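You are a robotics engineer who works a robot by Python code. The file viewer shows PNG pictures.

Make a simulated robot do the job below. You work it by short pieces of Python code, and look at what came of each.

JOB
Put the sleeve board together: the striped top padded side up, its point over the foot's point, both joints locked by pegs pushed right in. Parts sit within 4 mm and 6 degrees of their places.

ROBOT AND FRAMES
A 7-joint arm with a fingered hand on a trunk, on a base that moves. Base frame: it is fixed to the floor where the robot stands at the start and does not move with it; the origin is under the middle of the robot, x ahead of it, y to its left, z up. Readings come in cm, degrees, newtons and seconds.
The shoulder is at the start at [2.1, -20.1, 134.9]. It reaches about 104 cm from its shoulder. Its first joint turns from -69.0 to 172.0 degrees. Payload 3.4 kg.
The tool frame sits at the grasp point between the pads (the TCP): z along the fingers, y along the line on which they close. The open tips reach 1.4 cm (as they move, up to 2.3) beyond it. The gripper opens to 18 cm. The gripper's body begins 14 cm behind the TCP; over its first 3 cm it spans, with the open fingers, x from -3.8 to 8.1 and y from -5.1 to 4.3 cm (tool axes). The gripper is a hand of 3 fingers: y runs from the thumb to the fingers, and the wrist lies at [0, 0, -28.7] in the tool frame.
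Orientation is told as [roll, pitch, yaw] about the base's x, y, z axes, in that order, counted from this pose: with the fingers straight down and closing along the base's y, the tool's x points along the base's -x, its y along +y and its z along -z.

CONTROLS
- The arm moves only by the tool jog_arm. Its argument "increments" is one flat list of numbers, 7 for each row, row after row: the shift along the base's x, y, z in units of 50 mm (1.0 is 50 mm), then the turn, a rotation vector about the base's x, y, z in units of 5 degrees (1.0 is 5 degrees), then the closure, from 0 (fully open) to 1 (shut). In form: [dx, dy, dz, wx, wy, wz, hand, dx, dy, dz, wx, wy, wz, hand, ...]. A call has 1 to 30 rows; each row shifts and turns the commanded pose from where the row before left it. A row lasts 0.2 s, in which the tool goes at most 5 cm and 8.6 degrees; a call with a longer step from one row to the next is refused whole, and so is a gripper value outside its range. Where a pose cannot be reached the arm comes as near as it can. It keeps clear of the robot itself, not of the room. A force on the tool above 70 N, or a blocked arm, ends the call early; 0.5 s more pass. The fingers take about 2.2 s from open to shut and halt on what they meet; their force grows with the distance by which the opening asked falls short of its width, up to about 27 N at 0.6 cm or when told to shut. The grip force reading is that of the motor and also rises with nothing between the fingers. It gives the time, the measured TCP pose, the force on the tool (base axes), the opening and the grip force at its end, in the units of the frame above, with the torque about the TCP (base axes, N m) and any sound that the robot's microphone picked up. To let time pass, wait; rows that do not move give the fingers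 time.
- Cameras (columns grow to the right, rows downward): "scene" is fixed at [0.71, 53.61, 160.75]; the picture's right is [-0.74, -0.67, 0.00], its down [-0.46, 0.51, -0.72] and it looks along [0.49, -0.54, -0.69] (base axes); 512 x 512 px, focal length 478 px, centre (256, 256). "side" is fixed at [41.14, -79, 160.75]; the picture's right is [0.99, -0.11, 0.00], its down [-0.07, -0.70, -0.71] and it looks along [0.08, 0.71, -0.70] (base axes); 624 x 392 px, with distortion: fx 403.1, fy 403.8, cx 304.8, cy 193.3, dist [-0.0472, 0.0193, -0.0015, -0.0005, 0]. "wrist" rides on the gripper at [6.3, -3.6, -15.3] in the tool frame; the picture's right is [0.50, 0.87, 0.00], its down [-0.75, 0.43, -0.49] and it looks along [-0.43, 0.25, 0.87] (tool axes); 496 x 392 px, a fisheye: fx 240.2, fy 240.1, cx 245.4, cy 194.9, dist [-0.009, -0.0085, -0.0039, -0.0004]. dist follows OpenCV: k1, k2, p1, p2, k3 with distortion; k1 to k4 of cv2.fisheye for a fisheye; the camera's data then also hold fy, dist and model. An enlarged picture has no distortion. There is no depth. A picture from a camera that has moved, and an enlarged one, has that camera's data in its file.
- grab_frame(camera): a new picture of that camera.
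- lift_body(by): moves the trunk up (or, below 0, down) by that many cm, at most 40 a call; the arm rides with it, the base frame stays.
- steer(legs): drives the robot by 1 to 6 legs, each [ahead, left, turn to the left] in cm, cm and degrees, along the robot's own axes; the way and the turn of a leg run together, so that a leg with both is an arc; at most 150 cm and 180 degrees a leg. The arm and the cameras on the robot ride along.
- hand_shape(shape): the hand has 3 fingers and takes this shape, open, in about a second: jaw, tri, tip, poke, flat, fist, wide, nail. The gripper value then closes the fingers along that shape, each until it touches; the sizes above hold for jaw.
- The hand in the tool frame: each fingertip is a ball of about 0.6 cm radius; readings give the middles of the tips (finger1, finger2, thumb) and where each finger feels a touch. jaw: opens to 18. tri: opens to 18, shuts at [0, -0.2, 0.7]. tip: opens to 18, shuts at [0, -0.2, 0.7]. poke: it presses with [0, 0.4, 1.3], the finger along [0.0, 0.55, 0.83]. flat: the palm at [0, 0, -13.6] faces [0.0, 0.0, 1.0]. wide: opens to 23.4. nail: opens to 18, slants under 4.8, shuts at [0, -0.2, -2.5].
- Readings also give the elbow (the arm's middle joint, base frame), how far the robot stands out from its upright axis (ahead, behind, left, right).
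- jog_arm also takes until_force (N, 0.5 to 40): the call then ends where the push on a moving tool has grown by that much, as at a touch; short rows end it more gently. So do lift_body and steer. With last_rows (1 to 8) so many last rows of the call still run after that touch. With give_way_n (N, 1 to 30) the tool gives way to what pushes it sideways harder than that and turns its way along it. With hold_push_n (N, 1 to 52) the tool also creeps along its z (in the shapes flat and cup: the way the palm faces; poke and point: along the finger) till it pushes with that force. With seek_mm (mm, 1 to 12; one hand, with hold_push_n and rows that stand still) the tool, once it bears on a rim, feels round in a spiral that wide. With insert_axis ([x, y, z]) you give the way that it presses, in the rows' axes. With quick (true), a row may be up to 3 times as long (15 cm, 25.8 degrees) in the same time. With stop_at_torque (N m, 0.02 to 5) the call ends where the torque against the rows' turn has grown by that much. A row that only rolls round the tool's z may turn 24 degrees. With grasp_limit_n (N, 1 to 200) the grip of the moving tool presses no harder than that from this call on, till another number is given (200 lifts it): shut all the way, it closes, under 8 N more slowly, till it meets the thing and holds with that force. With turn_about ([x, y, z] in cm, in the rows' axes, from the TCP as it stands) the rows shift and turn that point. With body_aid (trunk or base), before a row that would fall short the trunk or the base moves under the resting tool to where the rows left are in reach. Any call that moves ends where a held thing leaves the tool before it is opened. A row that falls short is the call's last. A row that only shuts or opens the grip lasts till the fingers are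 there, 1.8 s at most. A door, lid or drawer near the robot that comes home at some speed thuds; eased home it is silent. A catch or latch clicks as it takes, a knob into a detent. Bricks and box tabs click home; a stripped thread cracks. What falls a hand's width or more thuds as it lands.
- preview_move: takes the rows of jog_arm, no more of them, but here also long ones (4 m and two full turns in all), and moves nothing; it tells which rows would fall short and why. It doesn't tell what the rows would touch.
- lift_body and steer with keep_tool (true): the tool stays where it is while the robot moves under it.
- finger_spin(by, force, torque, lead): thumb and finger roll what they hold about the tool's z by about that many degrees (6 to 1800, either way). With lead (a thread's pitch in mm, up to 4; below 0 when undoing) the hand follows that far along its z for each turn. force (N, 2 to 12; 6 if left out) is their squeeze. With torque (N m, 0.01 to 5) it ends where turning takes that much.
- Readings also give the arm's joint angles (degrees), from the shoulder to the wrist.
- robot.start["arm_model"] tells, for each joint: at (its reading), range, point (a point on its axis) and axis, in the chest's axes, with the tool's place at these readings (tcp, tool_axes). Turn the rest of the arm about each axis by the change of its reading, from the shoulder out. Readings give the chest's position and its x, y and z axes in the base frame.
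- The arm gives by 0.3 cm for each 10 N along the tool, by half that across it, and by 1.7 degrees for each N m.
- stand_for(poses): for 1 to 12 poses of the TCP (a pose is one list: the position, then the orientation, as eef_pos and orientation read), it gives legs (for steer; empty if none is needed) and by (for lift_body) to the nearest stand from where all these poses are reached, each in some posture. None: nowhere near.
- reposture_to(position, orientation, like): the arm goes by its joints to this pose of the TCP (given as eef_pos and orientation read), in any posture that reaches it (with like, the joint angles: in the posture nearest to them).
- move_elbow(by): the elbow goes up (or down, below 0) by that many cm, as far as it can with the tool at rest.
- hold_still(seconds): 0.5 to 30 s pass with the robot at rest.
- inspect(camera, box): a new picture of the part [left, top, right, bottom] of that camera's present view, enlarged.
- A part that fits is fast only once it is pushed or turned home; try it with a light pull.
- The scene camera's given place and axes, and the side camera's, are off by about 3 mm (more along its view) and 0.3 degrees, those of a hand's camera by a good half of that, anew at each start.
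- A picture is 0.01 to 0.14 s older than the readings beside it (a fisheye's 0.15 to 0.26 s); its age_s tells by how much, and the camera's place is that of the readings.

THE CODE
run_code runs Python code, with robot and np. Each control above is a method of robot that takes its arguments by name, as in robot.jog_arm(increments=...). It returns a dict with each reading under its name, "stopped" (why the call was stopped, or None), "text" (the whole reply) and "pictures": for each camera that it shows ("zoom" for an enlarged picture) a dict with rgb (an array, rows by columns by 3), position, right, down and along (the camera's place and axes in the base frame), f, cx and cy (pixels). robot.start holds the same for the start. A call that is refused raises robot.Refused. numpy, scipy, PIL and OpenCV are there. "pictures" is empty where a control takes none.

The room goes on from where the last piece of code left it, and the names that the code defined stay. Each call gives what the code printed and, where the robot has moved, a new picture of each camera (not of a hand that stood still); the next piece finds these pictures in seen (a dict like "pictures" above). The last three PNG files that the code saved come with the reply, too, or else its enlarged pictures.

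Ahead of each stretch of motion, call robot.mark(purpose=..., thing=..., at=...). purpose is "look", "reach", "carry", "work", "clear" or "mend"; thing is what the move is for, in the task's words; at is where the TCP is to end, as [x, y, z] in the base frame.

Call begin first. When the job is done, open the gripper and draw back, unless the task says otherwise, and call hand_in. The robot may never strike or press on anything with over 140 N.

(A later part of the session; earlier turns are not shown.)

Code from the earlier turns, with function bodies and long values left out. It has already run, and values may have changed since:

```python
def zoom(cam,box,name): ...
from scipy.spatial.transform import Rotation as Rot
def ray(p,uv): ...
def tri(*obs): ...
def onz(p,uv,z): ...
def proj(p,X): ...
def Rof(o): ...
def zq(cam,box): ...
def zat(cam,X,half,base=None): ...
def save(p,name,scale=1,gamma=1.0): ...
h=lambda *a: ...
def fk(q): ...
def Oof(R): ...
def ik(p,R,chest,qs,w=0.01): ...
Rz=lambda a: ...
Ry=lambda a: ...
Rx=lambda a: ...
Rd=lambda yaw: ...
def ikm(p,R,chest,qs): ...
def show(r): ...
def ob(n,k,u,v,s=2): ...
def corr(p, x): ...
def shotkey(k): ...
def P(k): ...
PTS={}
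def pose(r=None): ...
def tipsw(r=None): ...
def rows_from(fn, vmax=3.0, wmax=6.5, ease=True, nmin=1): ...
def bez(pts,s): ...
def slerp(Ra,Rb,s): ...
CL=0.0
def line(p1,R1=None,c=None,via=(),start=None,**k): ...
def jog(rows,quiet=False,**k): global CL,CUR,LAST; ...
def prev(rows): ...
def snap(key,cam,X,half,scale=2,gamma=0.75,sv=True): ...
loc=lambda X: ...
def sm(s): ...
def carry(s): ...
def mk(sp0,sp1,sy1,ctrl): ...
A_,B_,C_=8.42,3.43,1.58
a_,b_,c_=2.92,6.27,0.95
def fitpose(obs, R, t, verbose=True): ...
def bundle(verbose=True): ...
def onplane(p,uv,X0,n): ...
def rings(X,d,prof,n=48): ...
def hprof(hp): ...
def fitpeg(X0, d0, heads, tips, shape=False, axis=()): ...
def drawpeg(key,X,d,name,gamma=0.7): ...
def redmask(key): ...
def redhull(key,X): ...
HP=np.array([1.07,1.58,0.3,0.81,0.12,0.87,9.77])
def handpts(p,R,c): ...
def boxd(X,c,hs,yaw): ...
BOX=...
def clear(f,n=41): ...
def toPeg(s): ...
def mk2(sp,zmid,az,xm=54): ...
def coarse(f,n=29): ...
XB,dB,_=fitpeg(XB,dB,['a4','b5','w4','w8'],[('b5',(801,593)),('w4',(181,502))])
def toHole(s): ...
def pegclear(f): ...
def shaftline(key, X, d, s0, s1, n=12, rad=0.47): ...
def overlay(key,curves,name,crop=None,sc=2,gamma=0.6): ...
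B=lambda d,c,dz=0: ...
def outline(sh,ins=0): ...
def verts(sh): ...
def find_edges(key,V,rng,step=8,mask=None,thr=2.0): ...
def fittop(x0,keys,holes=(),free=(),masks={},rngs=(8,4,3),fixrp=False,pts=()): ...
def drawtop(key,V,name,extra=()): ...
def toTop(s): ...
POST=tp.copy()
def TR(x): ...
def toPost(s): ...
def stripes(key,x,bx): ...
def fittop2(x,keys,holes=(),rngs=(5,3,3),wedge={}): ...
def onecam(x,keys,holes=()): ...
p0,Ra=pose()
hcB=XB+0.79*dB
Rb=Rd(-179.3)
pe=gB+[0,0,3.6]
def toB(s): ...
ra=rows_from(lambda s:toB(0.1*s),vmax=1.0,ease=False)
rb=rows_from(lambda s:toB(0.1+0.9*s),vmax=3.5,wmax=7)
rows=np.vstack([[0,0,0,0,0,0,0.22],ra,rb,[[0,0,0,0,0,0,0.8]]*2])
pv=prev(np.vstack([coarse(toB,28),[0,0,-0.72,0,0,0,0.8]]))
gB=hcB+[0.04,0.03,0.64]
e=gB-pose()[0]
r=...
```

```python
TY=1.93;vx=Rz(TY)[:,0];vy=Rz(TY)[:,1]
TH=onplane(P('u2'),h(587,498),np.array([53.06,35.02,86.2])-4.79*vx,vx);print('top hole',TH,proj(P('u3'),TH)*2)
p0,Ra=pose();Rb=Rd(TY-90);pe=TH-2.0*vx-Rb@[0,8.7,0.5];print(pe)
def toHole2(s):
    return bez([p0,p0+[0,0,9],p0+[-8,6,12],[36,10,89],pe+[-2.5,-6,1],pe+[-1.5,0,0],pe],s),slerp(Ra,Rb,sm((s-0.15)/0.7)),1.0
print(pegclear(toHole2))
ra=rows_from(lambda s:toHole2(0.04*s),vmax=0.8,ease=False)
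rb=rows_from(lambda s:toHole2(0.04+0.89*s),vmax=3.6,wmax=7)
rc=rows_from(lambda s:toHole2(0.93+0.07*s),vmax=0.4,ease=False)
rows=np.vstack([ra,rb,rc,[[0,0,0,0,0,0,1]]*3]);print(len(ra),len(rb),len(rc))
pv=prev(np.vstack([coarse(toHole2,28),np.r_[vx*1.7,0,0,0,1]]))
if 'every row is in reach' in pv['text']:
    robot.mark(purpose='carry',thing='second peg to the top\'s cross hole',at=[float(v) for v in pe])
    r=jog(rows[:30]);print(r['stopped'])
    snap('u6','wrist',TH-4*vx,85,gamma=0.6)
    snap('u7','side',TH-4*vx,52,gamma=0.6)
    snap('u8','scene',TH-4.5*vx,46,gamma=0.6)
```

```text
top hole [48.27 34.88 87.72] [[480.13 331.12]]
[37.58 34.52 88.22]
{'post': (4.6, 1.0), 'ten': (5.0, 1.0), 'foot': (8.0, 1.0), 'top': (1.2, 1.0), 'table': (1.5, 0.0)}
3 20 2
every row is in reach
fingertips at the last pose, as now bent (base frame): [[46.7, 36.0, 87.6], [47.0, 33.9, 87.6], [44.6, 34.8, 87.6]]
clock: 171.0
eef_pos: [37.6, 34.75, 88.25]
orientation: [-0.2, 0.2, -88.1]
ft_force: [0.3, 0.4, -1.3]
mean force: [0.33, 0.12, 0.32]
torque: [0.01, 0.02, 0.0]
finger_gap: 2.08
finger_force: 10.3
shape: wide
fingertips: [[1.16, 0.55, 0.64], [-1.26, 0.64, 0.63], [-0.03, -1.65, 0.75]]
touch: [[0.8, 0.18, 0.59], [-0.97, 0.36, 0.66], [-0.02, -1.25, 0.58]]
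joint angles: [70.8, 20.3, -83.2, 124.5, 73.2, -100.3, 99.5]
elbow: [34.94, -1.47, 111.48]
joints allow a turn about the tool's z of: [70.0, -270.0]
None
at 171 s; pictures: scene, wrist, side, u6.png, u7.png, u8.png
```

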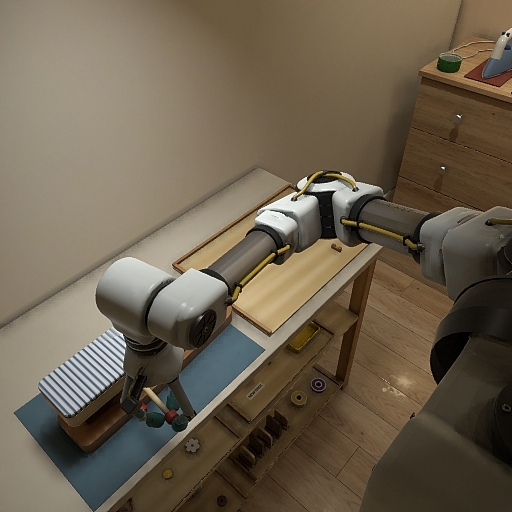

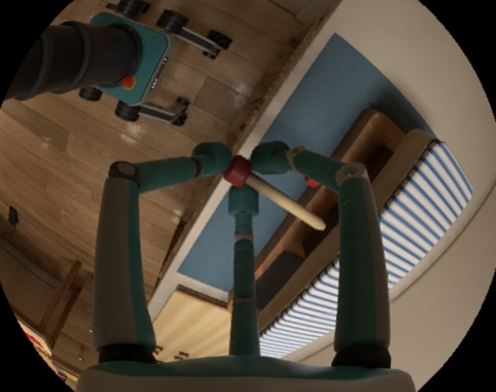

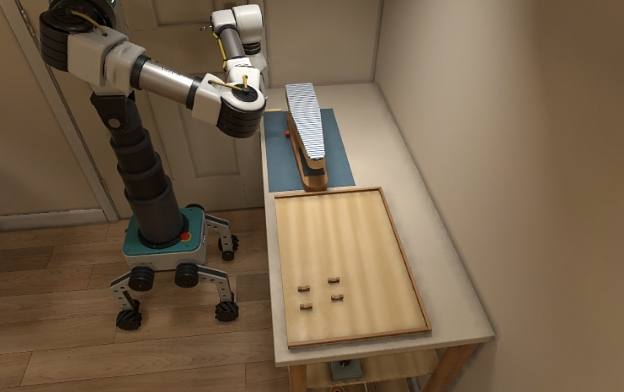

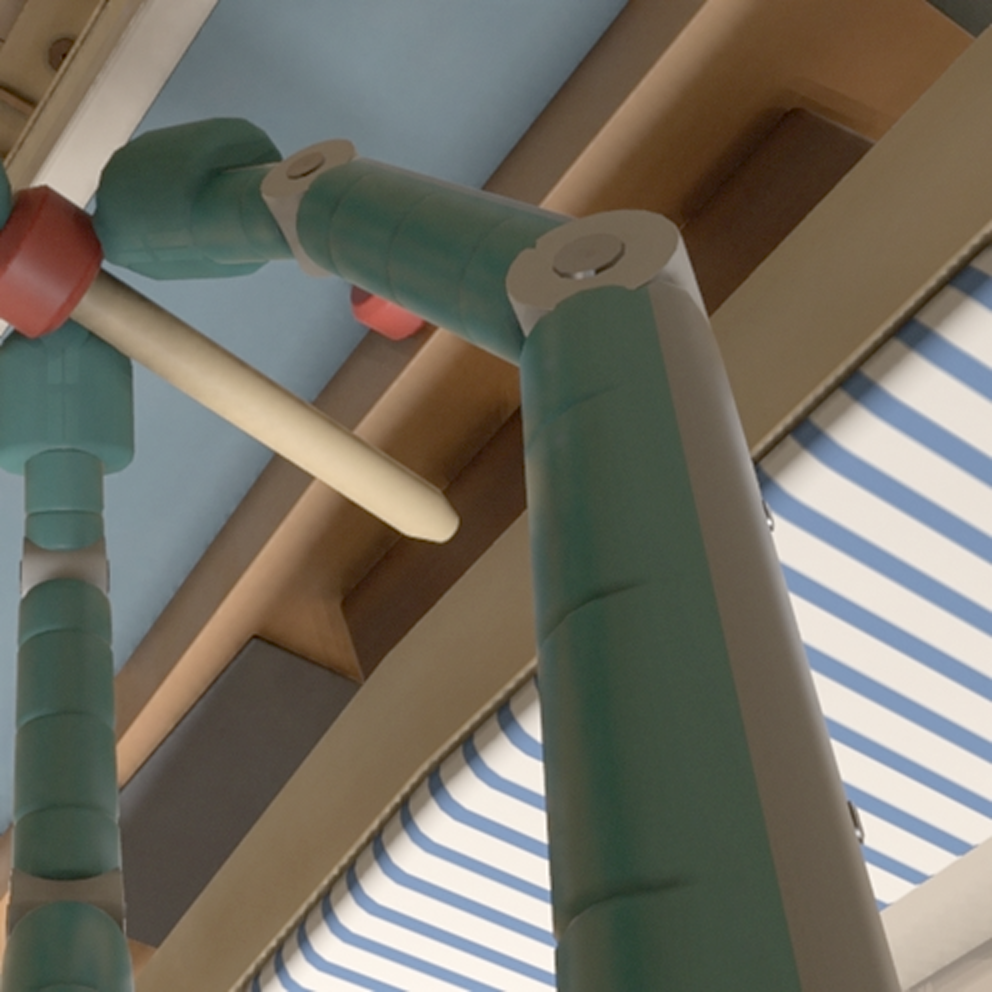

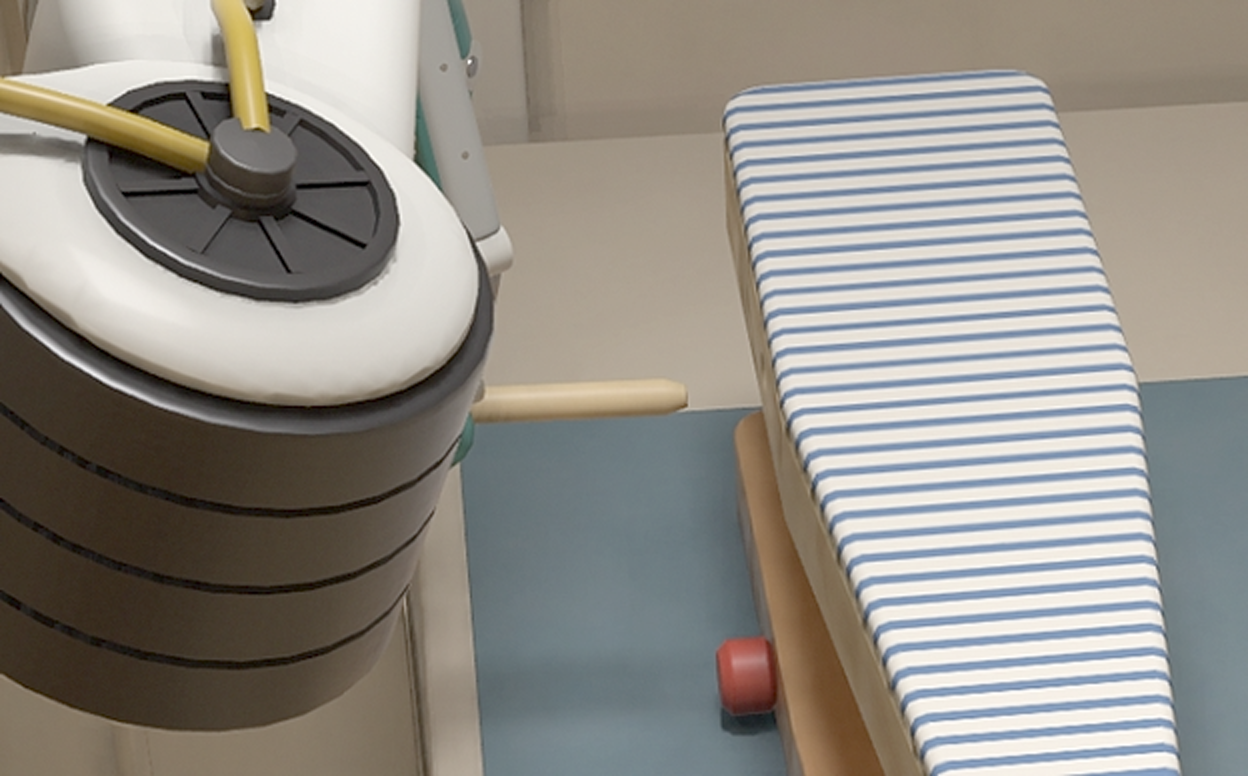

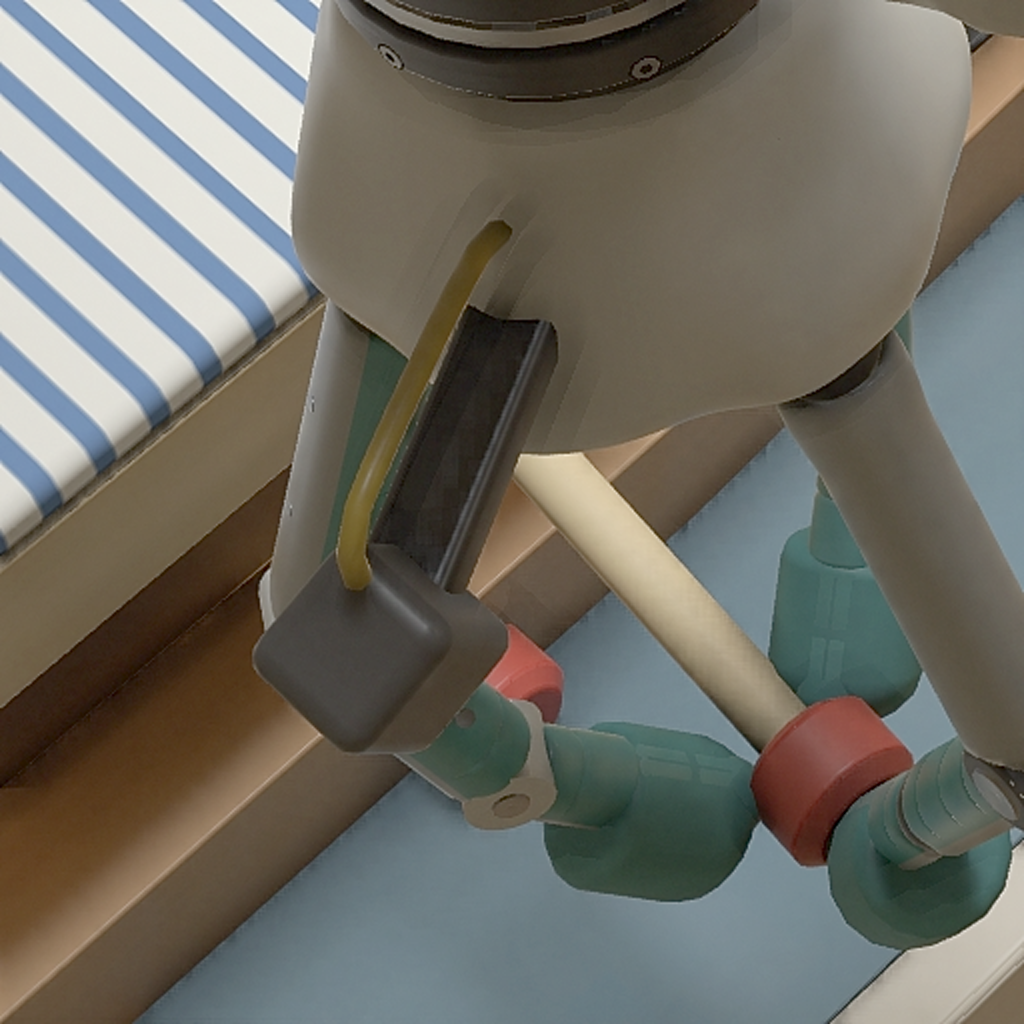

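```python
pt,Rt=pose()
X0=pt+Rt@[0,-1.1,0.68];d0=Rz(-8)@Rt[:,1]
X1,d1,_=fitpeg(X0,d0,[],[('u6',(450,531)),('u7',(686,396))],axis=[('u8',(560,480)),('u8',(775,720)),('u7',(500,403)),('u7',(660,397)),('u6',(130,325)),('u6',(400,500))])
a6=shaftline('u6',X1,d1,3.2,8.7,8);a7=shaftline('u7',X1,d1,4.8,8.7,8);a8=shaftline('u8',X1,d1,2.6,6.4,8)
X1,d1,_=fitpeg(X1,d1,[],[('u6',(450,531)),('u7',(686,396))],axis=a6+a7+a8)
a7=shaftline('u7',X1,d1,4.8,8.7,8);a8=shaftline('u8',X1,d1,2.6,6.4,8)
X2,d2,_=fitpeg(X1,d1,[],[('u7',(686,396))],axis=a7+a8)
for X,d in [(X1,d1),(X2,d2)]:
    t=X+HP[6]*d;print('tip rel hole',Rz(TY).T@(t-TH),'back rel hole',Rz(TY).T@(X-TH),'in tool',Rt.T@(X-pt),Rt.T@(t-pt))
overlay('u7',rings(TH,vx,[(0,0.58)])+rings(X2,d2,[(9.77,0.25),(9.0,0.49),(6,0.49)]),'o1',crop=(TH-2*vx,400),sc=5)
drawpeg('u8',X2,d2,'o2')
```

```text
back [36.38 34.46 87.57] yaw,pitch [-3.7   1.32] tip [46.13 33.83 87.79] rms 1.33 
u6 width ratio [1.03 1.05 1.07 1.05 1.06 0.9  0.91 0.88]
u7 width ratio [1.04 1.1  1.03 1.03 1.03 1.03 1.05 1.03]
u8 width ratio [1.01 1.06 1.05 1.06 1.08 1.06 1.06 1.06]
back [36.34 34.51 87.46] yaw,pitch [-4.31  2.05] tip [46.08 33.78 87.81] rms 1.12 
u7 width ratio [1.03 1.09 1.04 1.03 1.03 1.03 1.04 1.04]
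u8 width ratio [1.01 1.05 1.06 1.07 1.07 1.07 1.08 1.05]
back [36.27 34.46 87.46] yaw,pitch [-3.4   1.64] tip [46.02 33.88 87.74] rms 0.13 
tip rel hole [-2.23 -1.03  0.09] back rel hole [-11.93   0.03  -0.26] in tool [-0.2  -1.26  0.79] [-1.26  8.45  0.4 ]
tip rel hole [-2.28 -0.92  0.02] back rel hole [-12.01  -0.01  -0.26] in tool [-0.25 -1.33  0.79] [-1.15  8.39  0.48]
at 171 s; pictures: o1.png, o2.png
```

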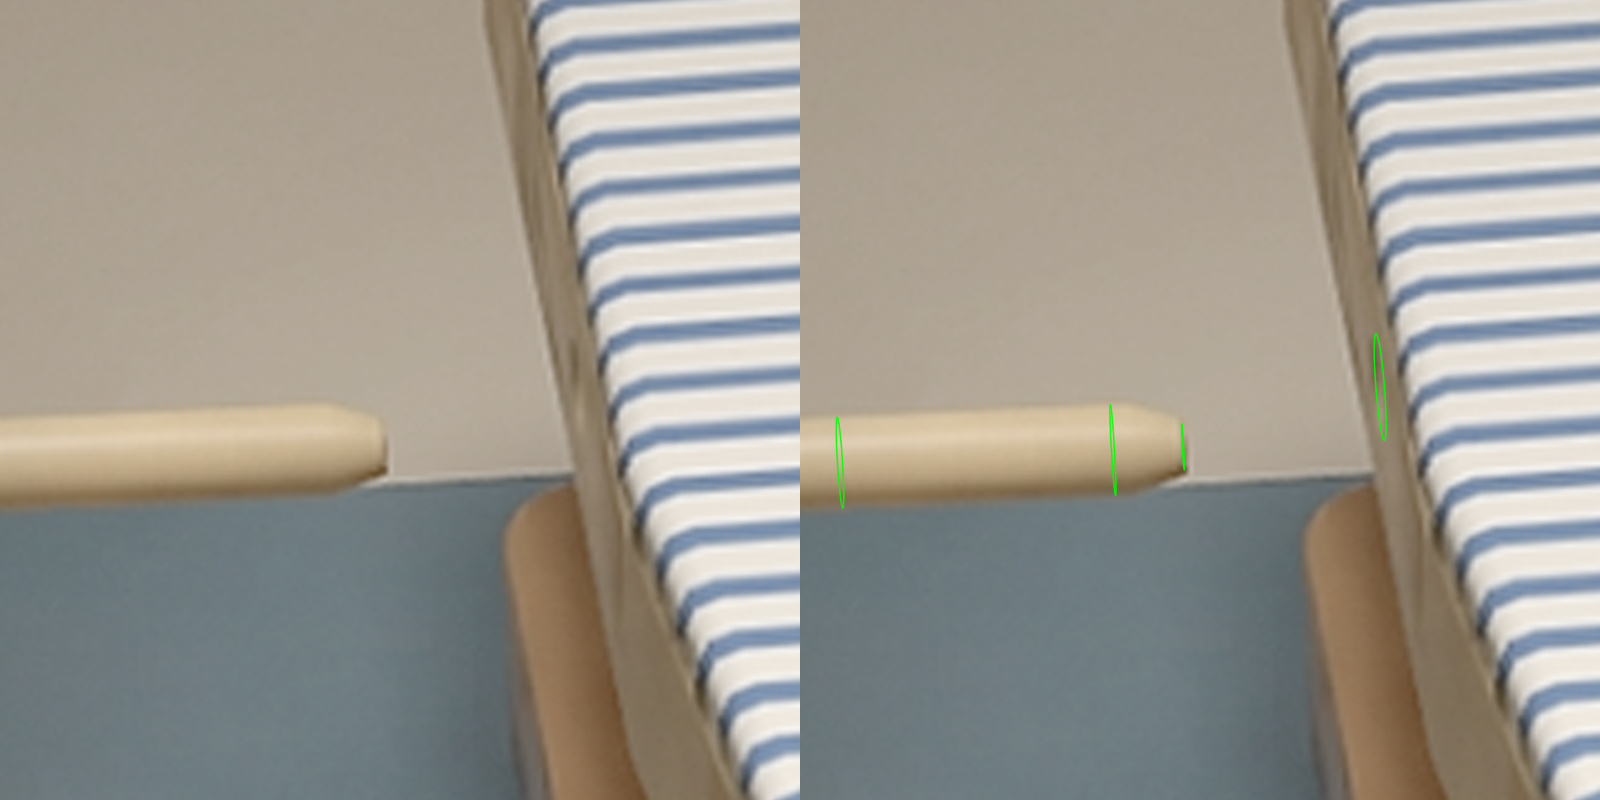

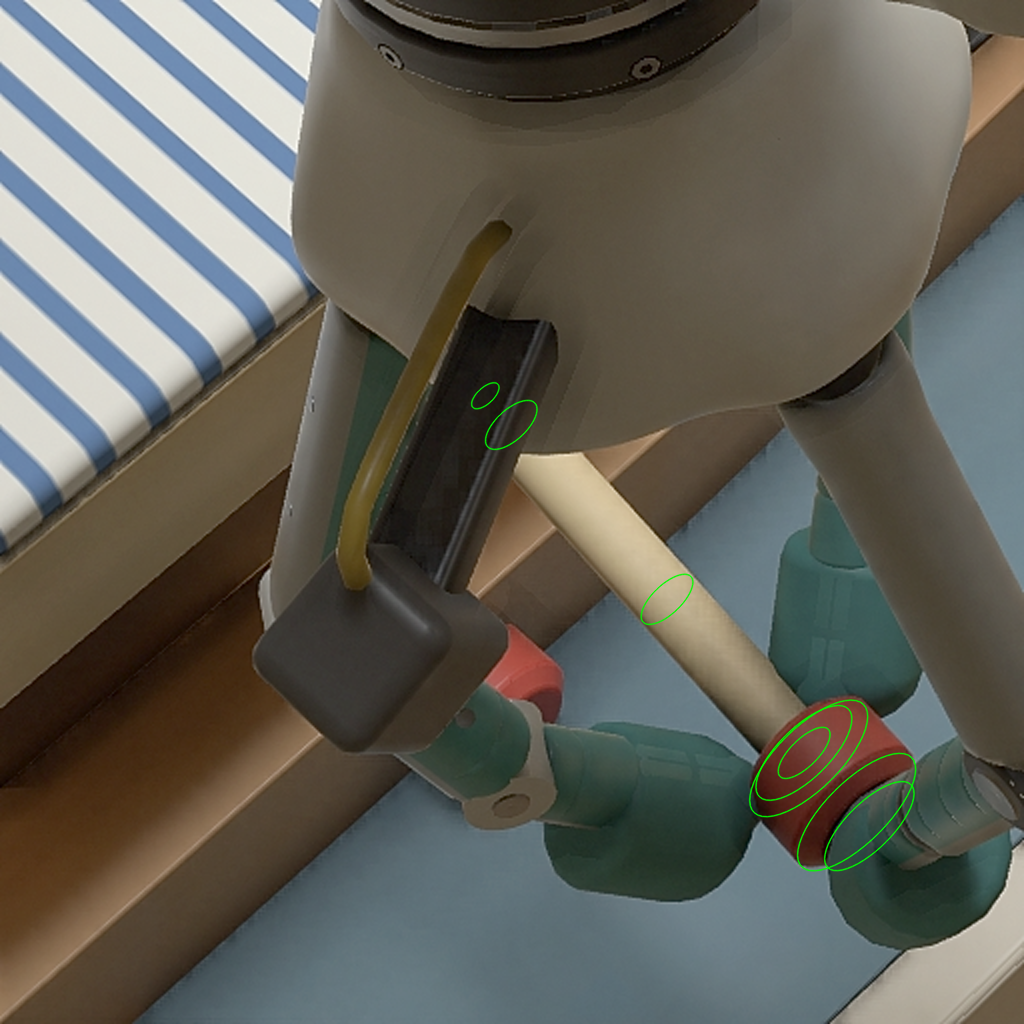

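```python
tipw=0.75*(X2+HP[6]*d2)+0.25*(X1+HP[6]*d1);dd=0.8*d2+0.2*d1;tipT=Rt.T@(tipw-pt)
ax_=np.cross(dd,vx);R1=Rot.from_rotvec(ax_/np.linalg.norm(ax_)*np.arccos(dd@vx/np.linalg.norm(dd))).as_matrix()@Rt
p1=TH-0.9*vx-R1@tipT;print(p1-pt,Oof(R1))
robot.mark(purpose='work',thing='second peg: push it into the upper joint',at=[45.8,34.8,88.4])
rows=np.vstack([line(p1,R1,vmax=0.35,wmax=1.0,ease=False),[np.r_[vx*0.15/5,0,0,0,1]]*2,[np.r_[vx*0.28/5,0,0,0,1]]*8,[[0,0,0,0,0,0,1]]*2])
r=jog(rows,until_force=2.5);print(r['stopped'])
snap('u9','side',TH-3*vx,52,gamma=0.6);snap('u10','wrist',TH-3*vx,70,gamma=0.6)
```

```text
[1.31 0.18 0.22] [ -1.92   0.28 -82.59]
clock: 174.8
eef_pos: [41.45, 34.8, 88.55]
orientation: [-2.1, 0.0, -82.6]
ft_force: [0.5, -0.5, 0.2]
mean force: [-0.04, -0.23, 0.06]
torque: [-0.01, 0.0, -0.02]
finger_gap: 2.1
finger_force: 10.2
shape: wide
fingertips: [[1.16, 0.55, 0.64], [-1.26, 0.64, 0.63], [-0.01, -1.68, 0.61]]
touch: [[0.87, 0.28, 0.62], [-0.94, 0.23, 0.61], [0.05, -1.25, 0.62]]
joint angles: [72.6, 18.9, -82.0, 116.5, 76.1, -99.7, 87.9]
elbow: [35.49, -0.44, 112.58]
joints allow a turn about the tool's z of: [90.0, -260.0]
None
at 175 s; pictures: scene, wrist, side, u9.png, u10.png
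```

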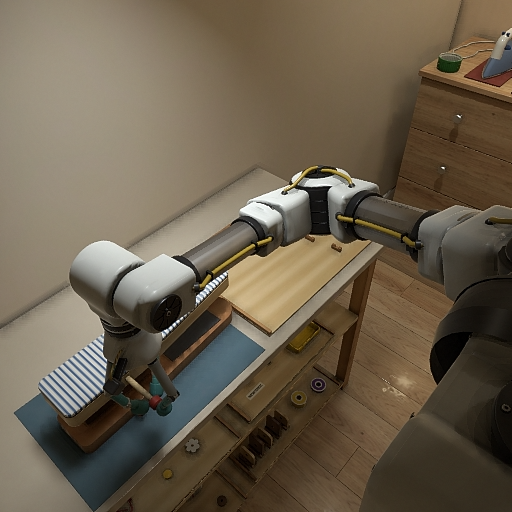

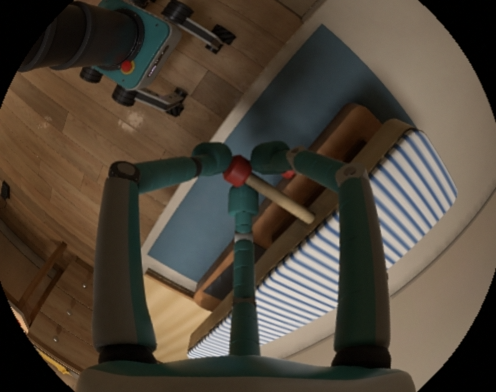

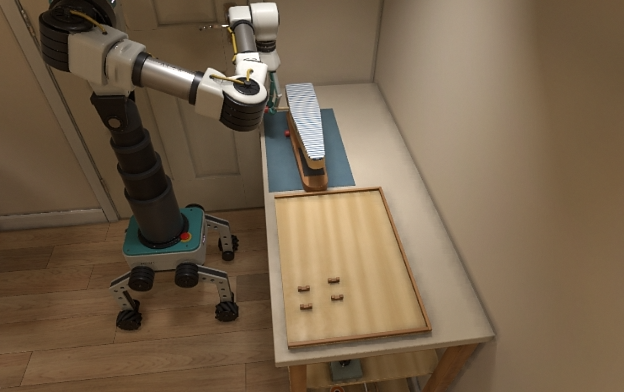

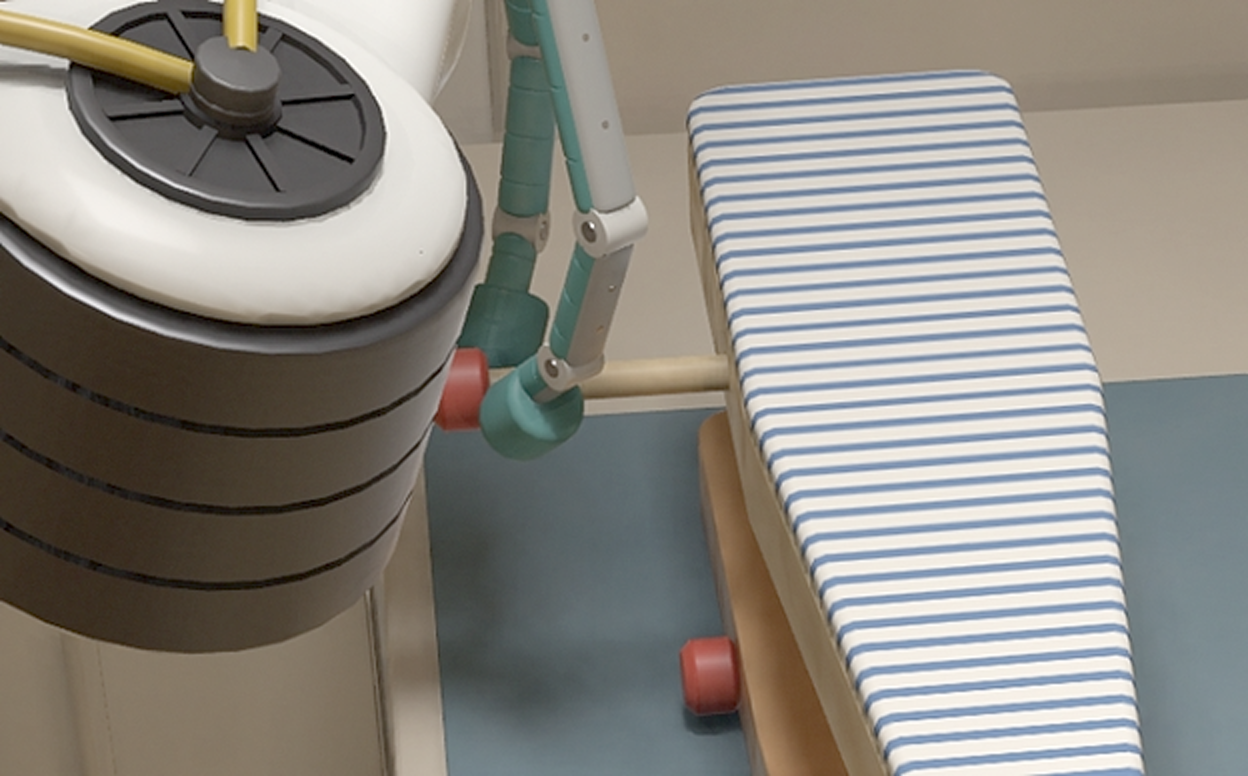

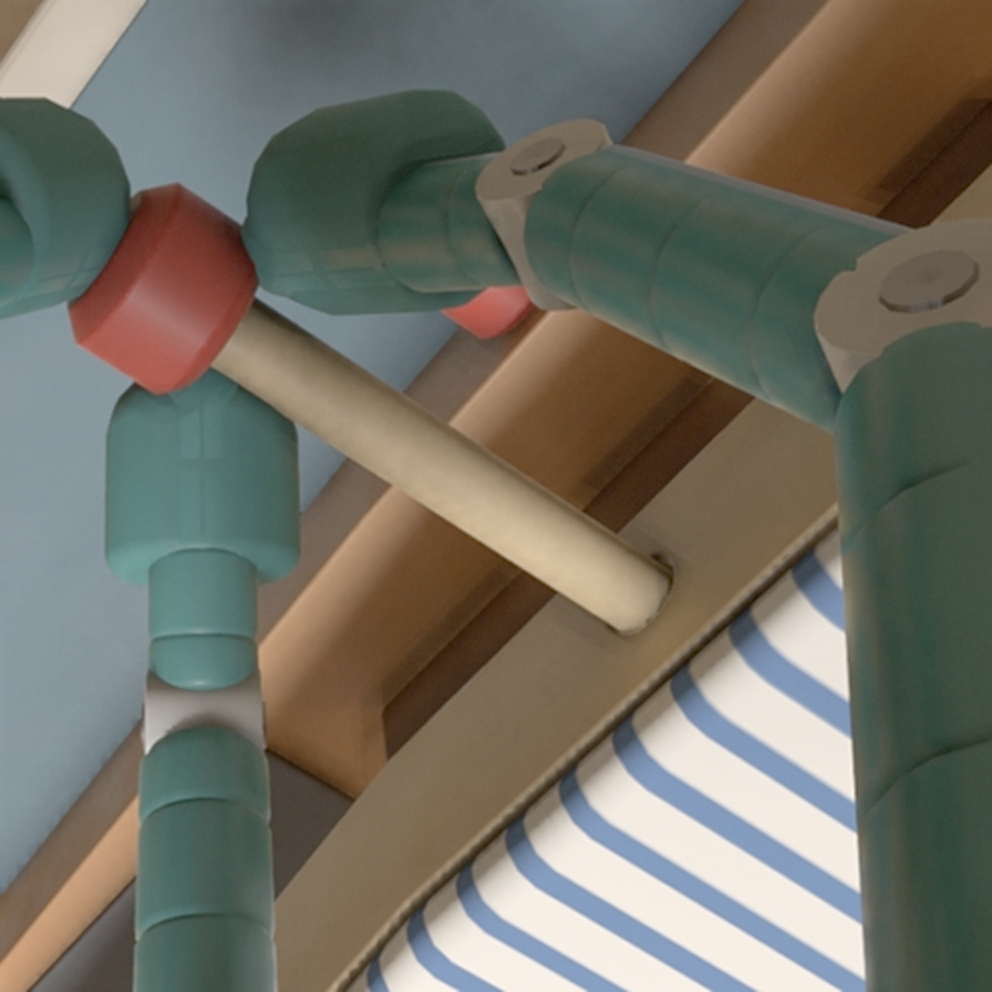

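```python
r=jog([np.r_[vx*0.4/5,0,0,0,1]]*9+[[0,0,0,0,0,0,1]]*2,until_force=3.5);print(r['stopped'])
if not r['stopped'] and abs(r['ft_force'][0])<2.5:
    B=lambda d,c,dy=0,w=0:np.r_[(vx*d+vy*dy)/5,0,0,w/5,c]
    rows=[B(0,0.84),B(-0.5,0.84),B(-0.9,0.84,-0.05,-1.5),B(-1.0,0.84,-0.05,-2),B(-0.7,0.84,0,-1.5),B(-0.25,0.84,0,-0.4)]
    r=jog(rows);print(r['stopped'],tipsw())
    snap('u11','wrist',TH-4*vx,70,gamma=0.6);snap('u12','side',TH-3*vx,52,gamma=0.6)
```

```text
clock: 177.2
eef_pos: [44.99, 35.03, 88.43]
orientation: [-2.1, 0.0, -82.6]
ft_force: [-0.2, -0.2, -0.6]
mean force: [-0.57, 0.26, -0.48]
torque: [-0.02, -0.06, 0.0]
finger_gap: 2.18
finger_force: 9.9
shape: wide
fingertips: [[1.16, 0.55, 0.64], [-1.26, 0.64, 0.63], [-0.01, -1.68, 0.61]]
touch: [[0.8, 0.19, 0.57], [-1.0, 0.27, 0.64], [0.02, -1.34, 0.57]]
joint angles: [73.5, 17.7, -81.4, 110.1, 76.2, -99.0, 82.6]
elbow: [35.82, -0.02, 113.28]
joints allow a turn about the tool's z of: [90.0, -250.0]
None
clock: 179.7
eef_pos: [41.73, 34.8, 88.56]
orientation: [-1.9, 0.1, -87.7]
ft_force: [0.1, 0.6, 0.4]
torque: [-0.01, -0.03, -0.02]
finger_gap: 3.75
finger_force: 0.1
shape: wide
fingertips: [[2.09, 1.16, 0.73], [-2.11, 1.29, 0.83], [0.02, -2.5, 0.69]]
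joint angles: [72.4, 19.2, -82.0, 116.4, 75.7, -99.3, 92.5]
elbow: [35.54, -1.06, 112.88]
joints allow a turn about the tool's z of: [80.0, -260.0]
None [[42.78 36.94 87.8 ]
 [43.08 32.74 87.68]
 [39.21 34.72 87.95]]
at 180 s; pictures: scene, wrist, side, u11.png, u12.png
```

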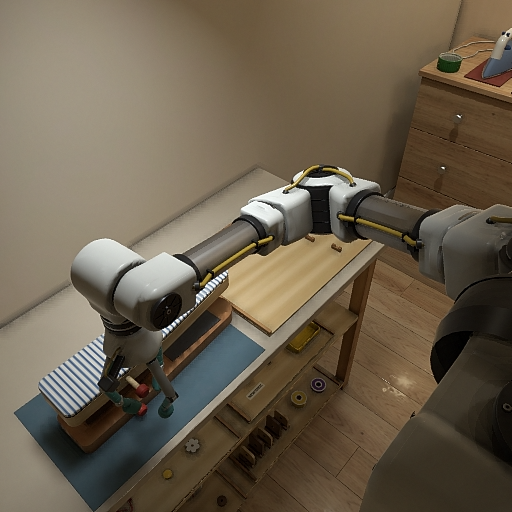

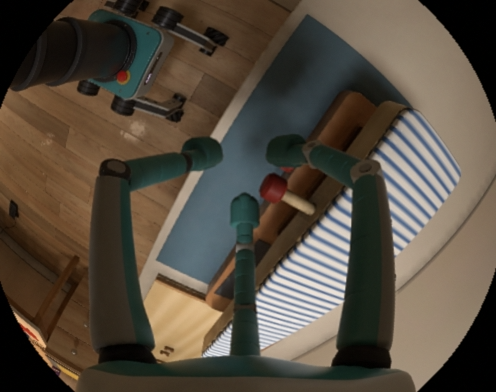

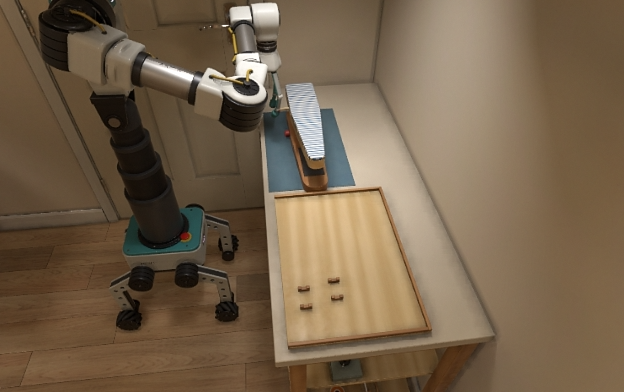

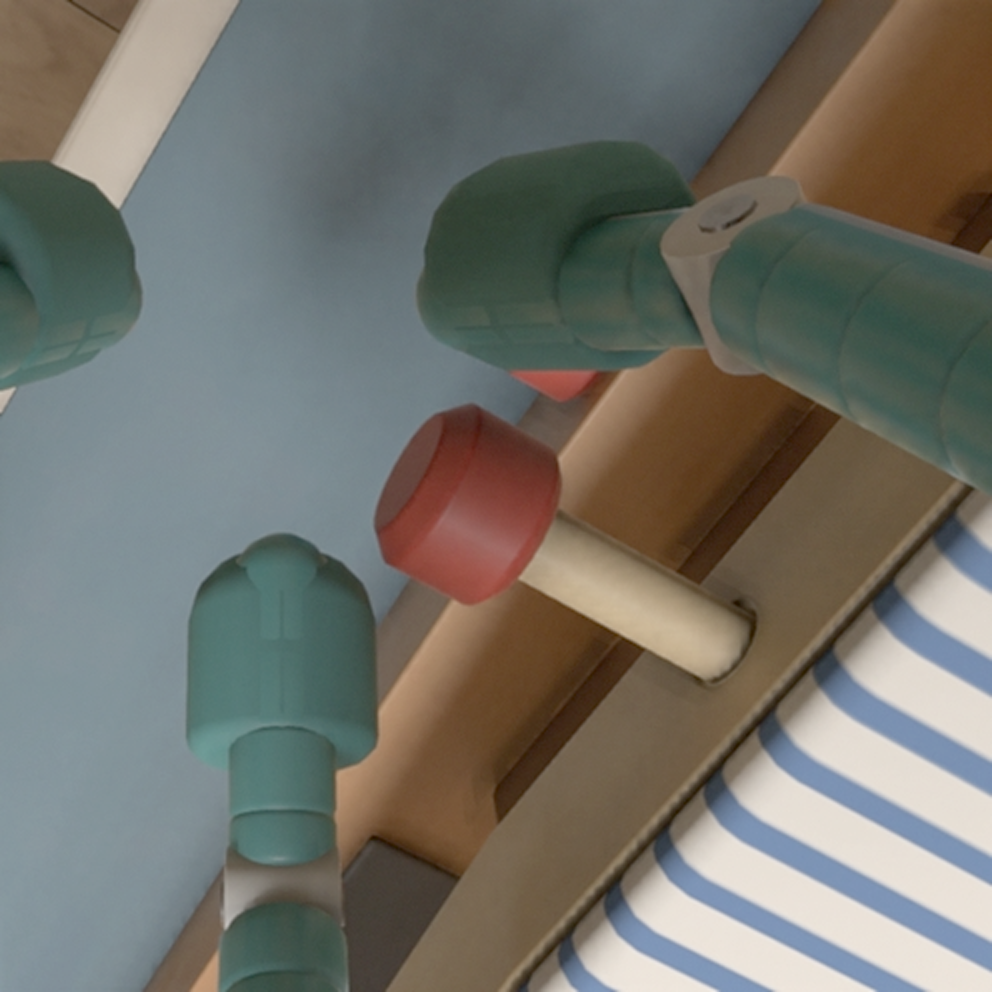

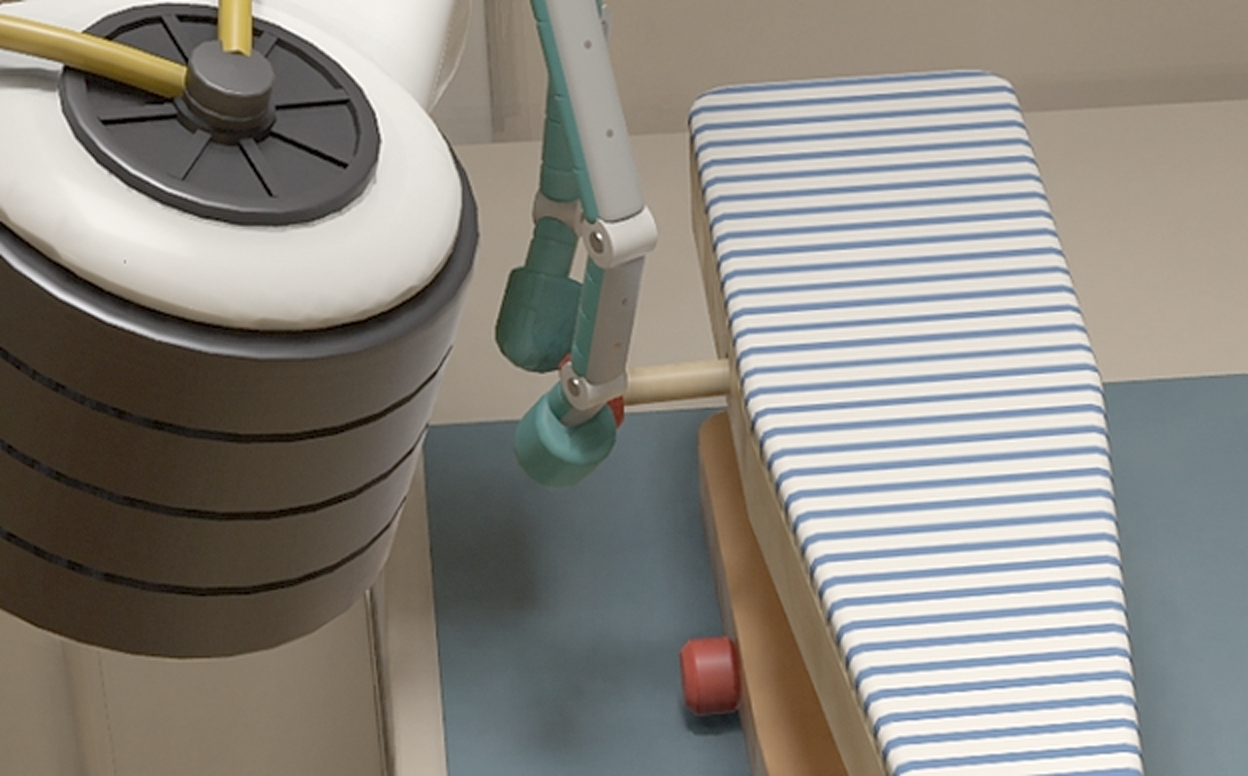

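```python
B=lambda d,c,dy=0,dz=0:np.r_[(vx*d+vy*dy+[0,0,dz])/5,0,0,0,c]
r=jog([B(0,1.0)]+[B(0.2,1.0,-0.05,-0.09)]*2+[B(0.4,1.0)]*7+[B(0.25,1.0)]*2+[B(0.1,1.0)]*8,until_force=3.5);print(r['stopped'],tipsw())
snap('u13','wrist',TH-1*vx,60,gamma=0.6);snap('u14','side',TH-3*vx,52,gamma=0.6)
```

```text
clock: 185.7
eef_pos: [46.04, 34.8, 88.37]
orientation: [-2.1, 0.2, -88.0]
ft_force: [-2.8, -0.4, 0.2]
torque: [-0.01, -0.02, 0.0]
finger_gap: 0.02
finger_force: 10.5
shape: wide
fingertips: [[0.43, 0.12, 0.63], [-0.39, 0.17, 0.63], [0.0, -0.61, 0.73]]
joint angles: [73.3, 17.8, -81.1, 108.3, 76.1, -98.4, 86.3]
elbow: [35.56, 0.27, 113.27]
joints allow a turn about the tool's z of: [90.0, -260.0]
stopped in row 20: the force on the tool changed by as much as was asked; the commanded pose now lies on the row's line, as far along as the tool got
stopped in row 20: the force on the tool changed by as much as was asked; the commanded pose now lies on the row's line, as far along as the tool got [[46.12 35.24 87.74]
 [46.2  34.42 87.73]
 [45.4  34.78 87.66]]
at 186 s; pictures: scene, wrist, side, u13.png, u14.png
```

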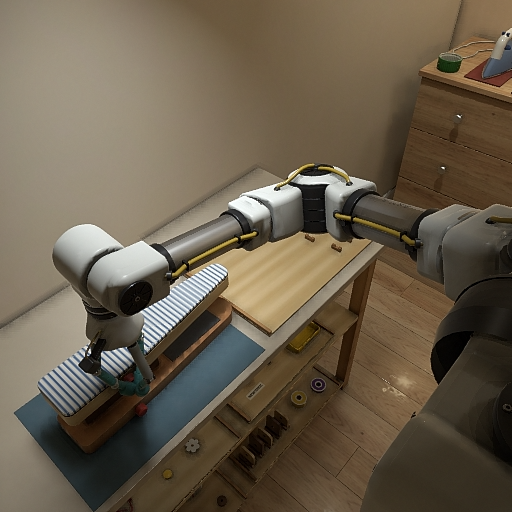

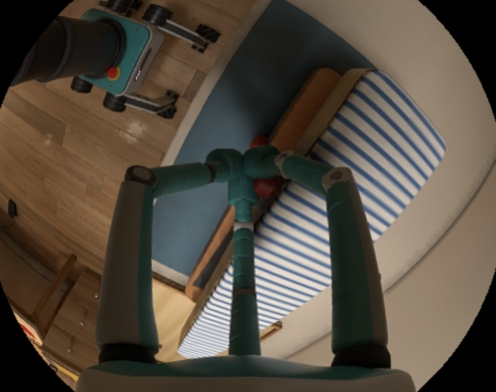

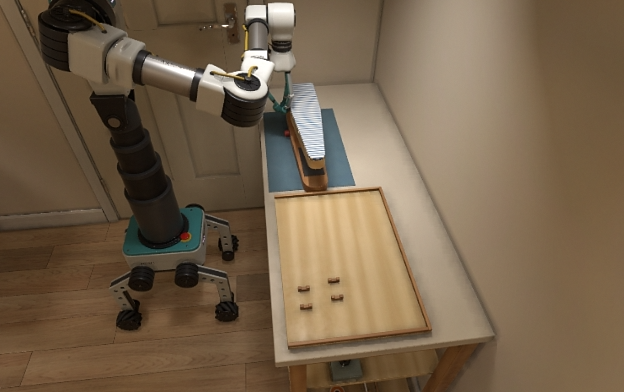

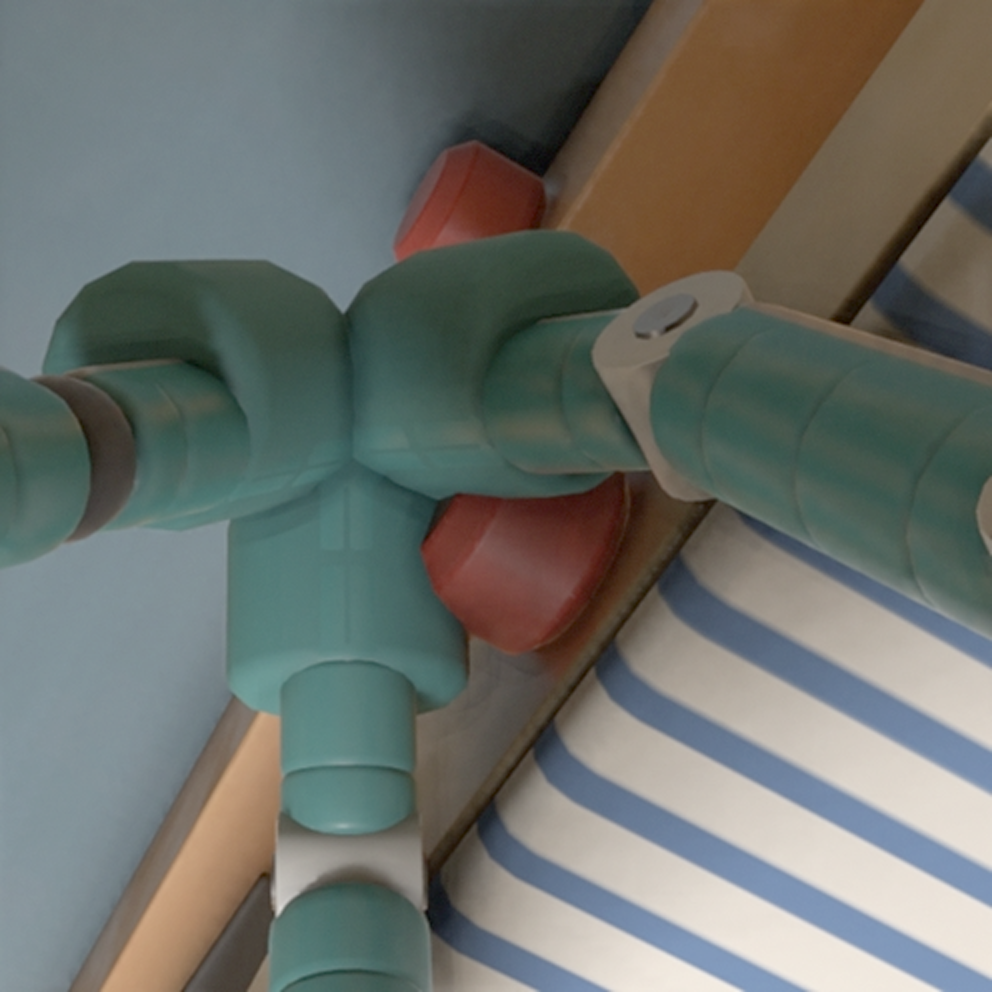

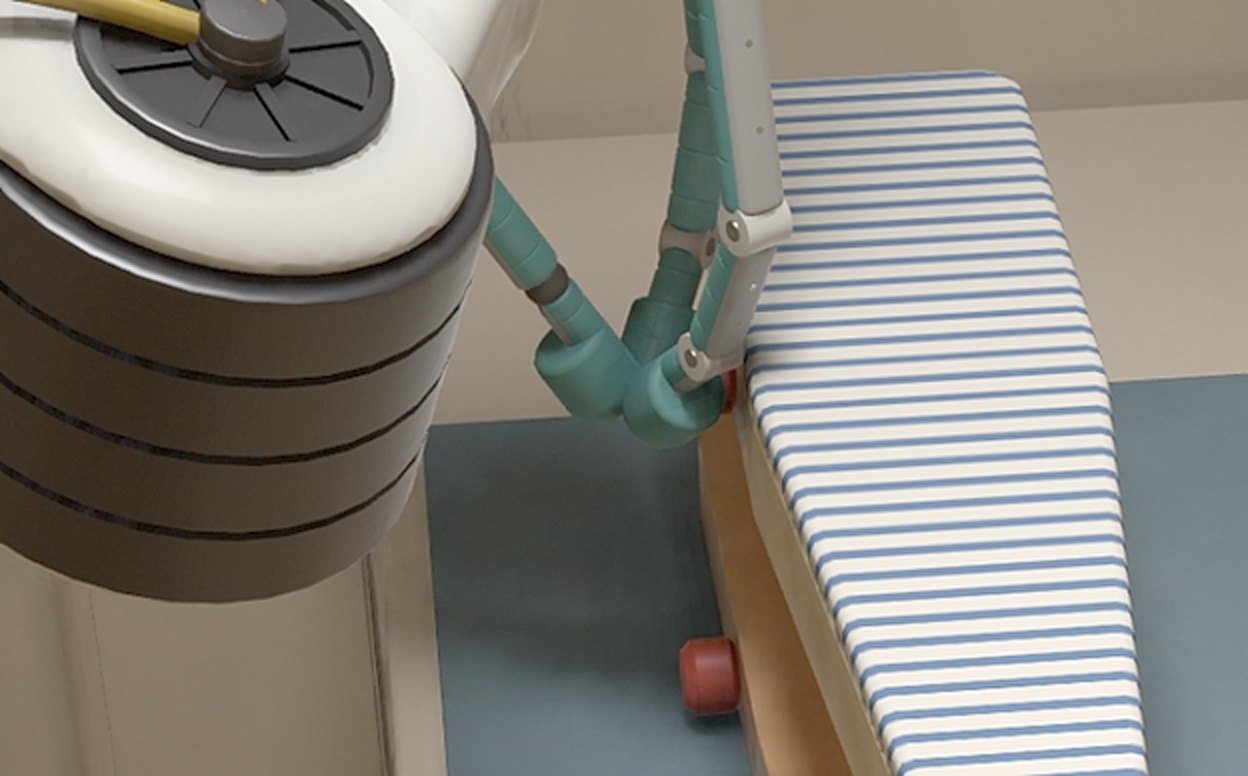

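```python
p0,Ra=pose();pe=np.array([37,12,97.]);Rb=Rd(-88)
def away(s): return bez([p0,p0+[-6,0,0.5],p0+[-9,-4,6],pe],s),slerp(Ra,Rb,s),1.0-1.0*sm((s-0.2)/0.8)
print(clear(lambda s:away(0.05+0.95*s)))
rows=np.vstack([rows_from(lambda s:away(0.08*s),vmax=0.6,ease=False),rows_from(lambda s:away(0.08+0.92*s),vmax=2.5),[[0,0,0,0,0,0,0]]*3])
pv=prev(rows)
if 'every row is in reach' in pv['text']:
    robot.mark(purpose='clear',thing='finished sleeve board',at=[37,12,97])
    r=jog(rows);print(r['stopped'])
    snap('v1','scene',[49,35,84],48,gamma=0.6);snap('v2','side',[51,30,85],52,gamma=0.7);snap('v3','scene',[52,25,84],115,gamma=0.7);snap('v4','scene',[52.5,16,88],60,sv=False)
```

```text
{'post': (np.float64(5.6), np.float64(0.0)), 'ten': (np.float64(5.2), np.float64(0.0)), 'foot': (np.float64(8.3), np.float64(0.0)), 'top': (np.float64(1.2), np.float64(0.0)), 'table': (np.float64(10.9), np.float64(0.0))}
every row is in reach
fingertips at the last pose, as now bent (base frame): [[37.0, 12.4, 96.2], [37.1, 11.6, 96.2], [36.3, 11.9, 96.2]]
clock: 190.2
eef_pos: [36.91, 11.78, 96.93]
orientation: [0.1, -0.2, -88.0]
ft_force: [0.4, -0.7, -0.2]
mean force: [-0.1, -0.16, 0.12]
torque: [-0.02, -0.02, 0.04]
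finger_gap: 20.21
finger_force: 0.0
shape: wide
fingertips: [[9.24, 5.32, 0.09], [-9.13, 5.35, 0.2], [0.01, -10.73, 0.1]]
joint angles: [80.1, 56.5, -75.3, 142.0, 89.6, -98.5, 82.5]
elbow: [23.32, -21.61, 121.08]
joints allow a turn about the tool's z of: [90.0, -250.0]
None
at 190 s; pictures: scene, wrist, side, v1.png, v2.png, v3.png
```

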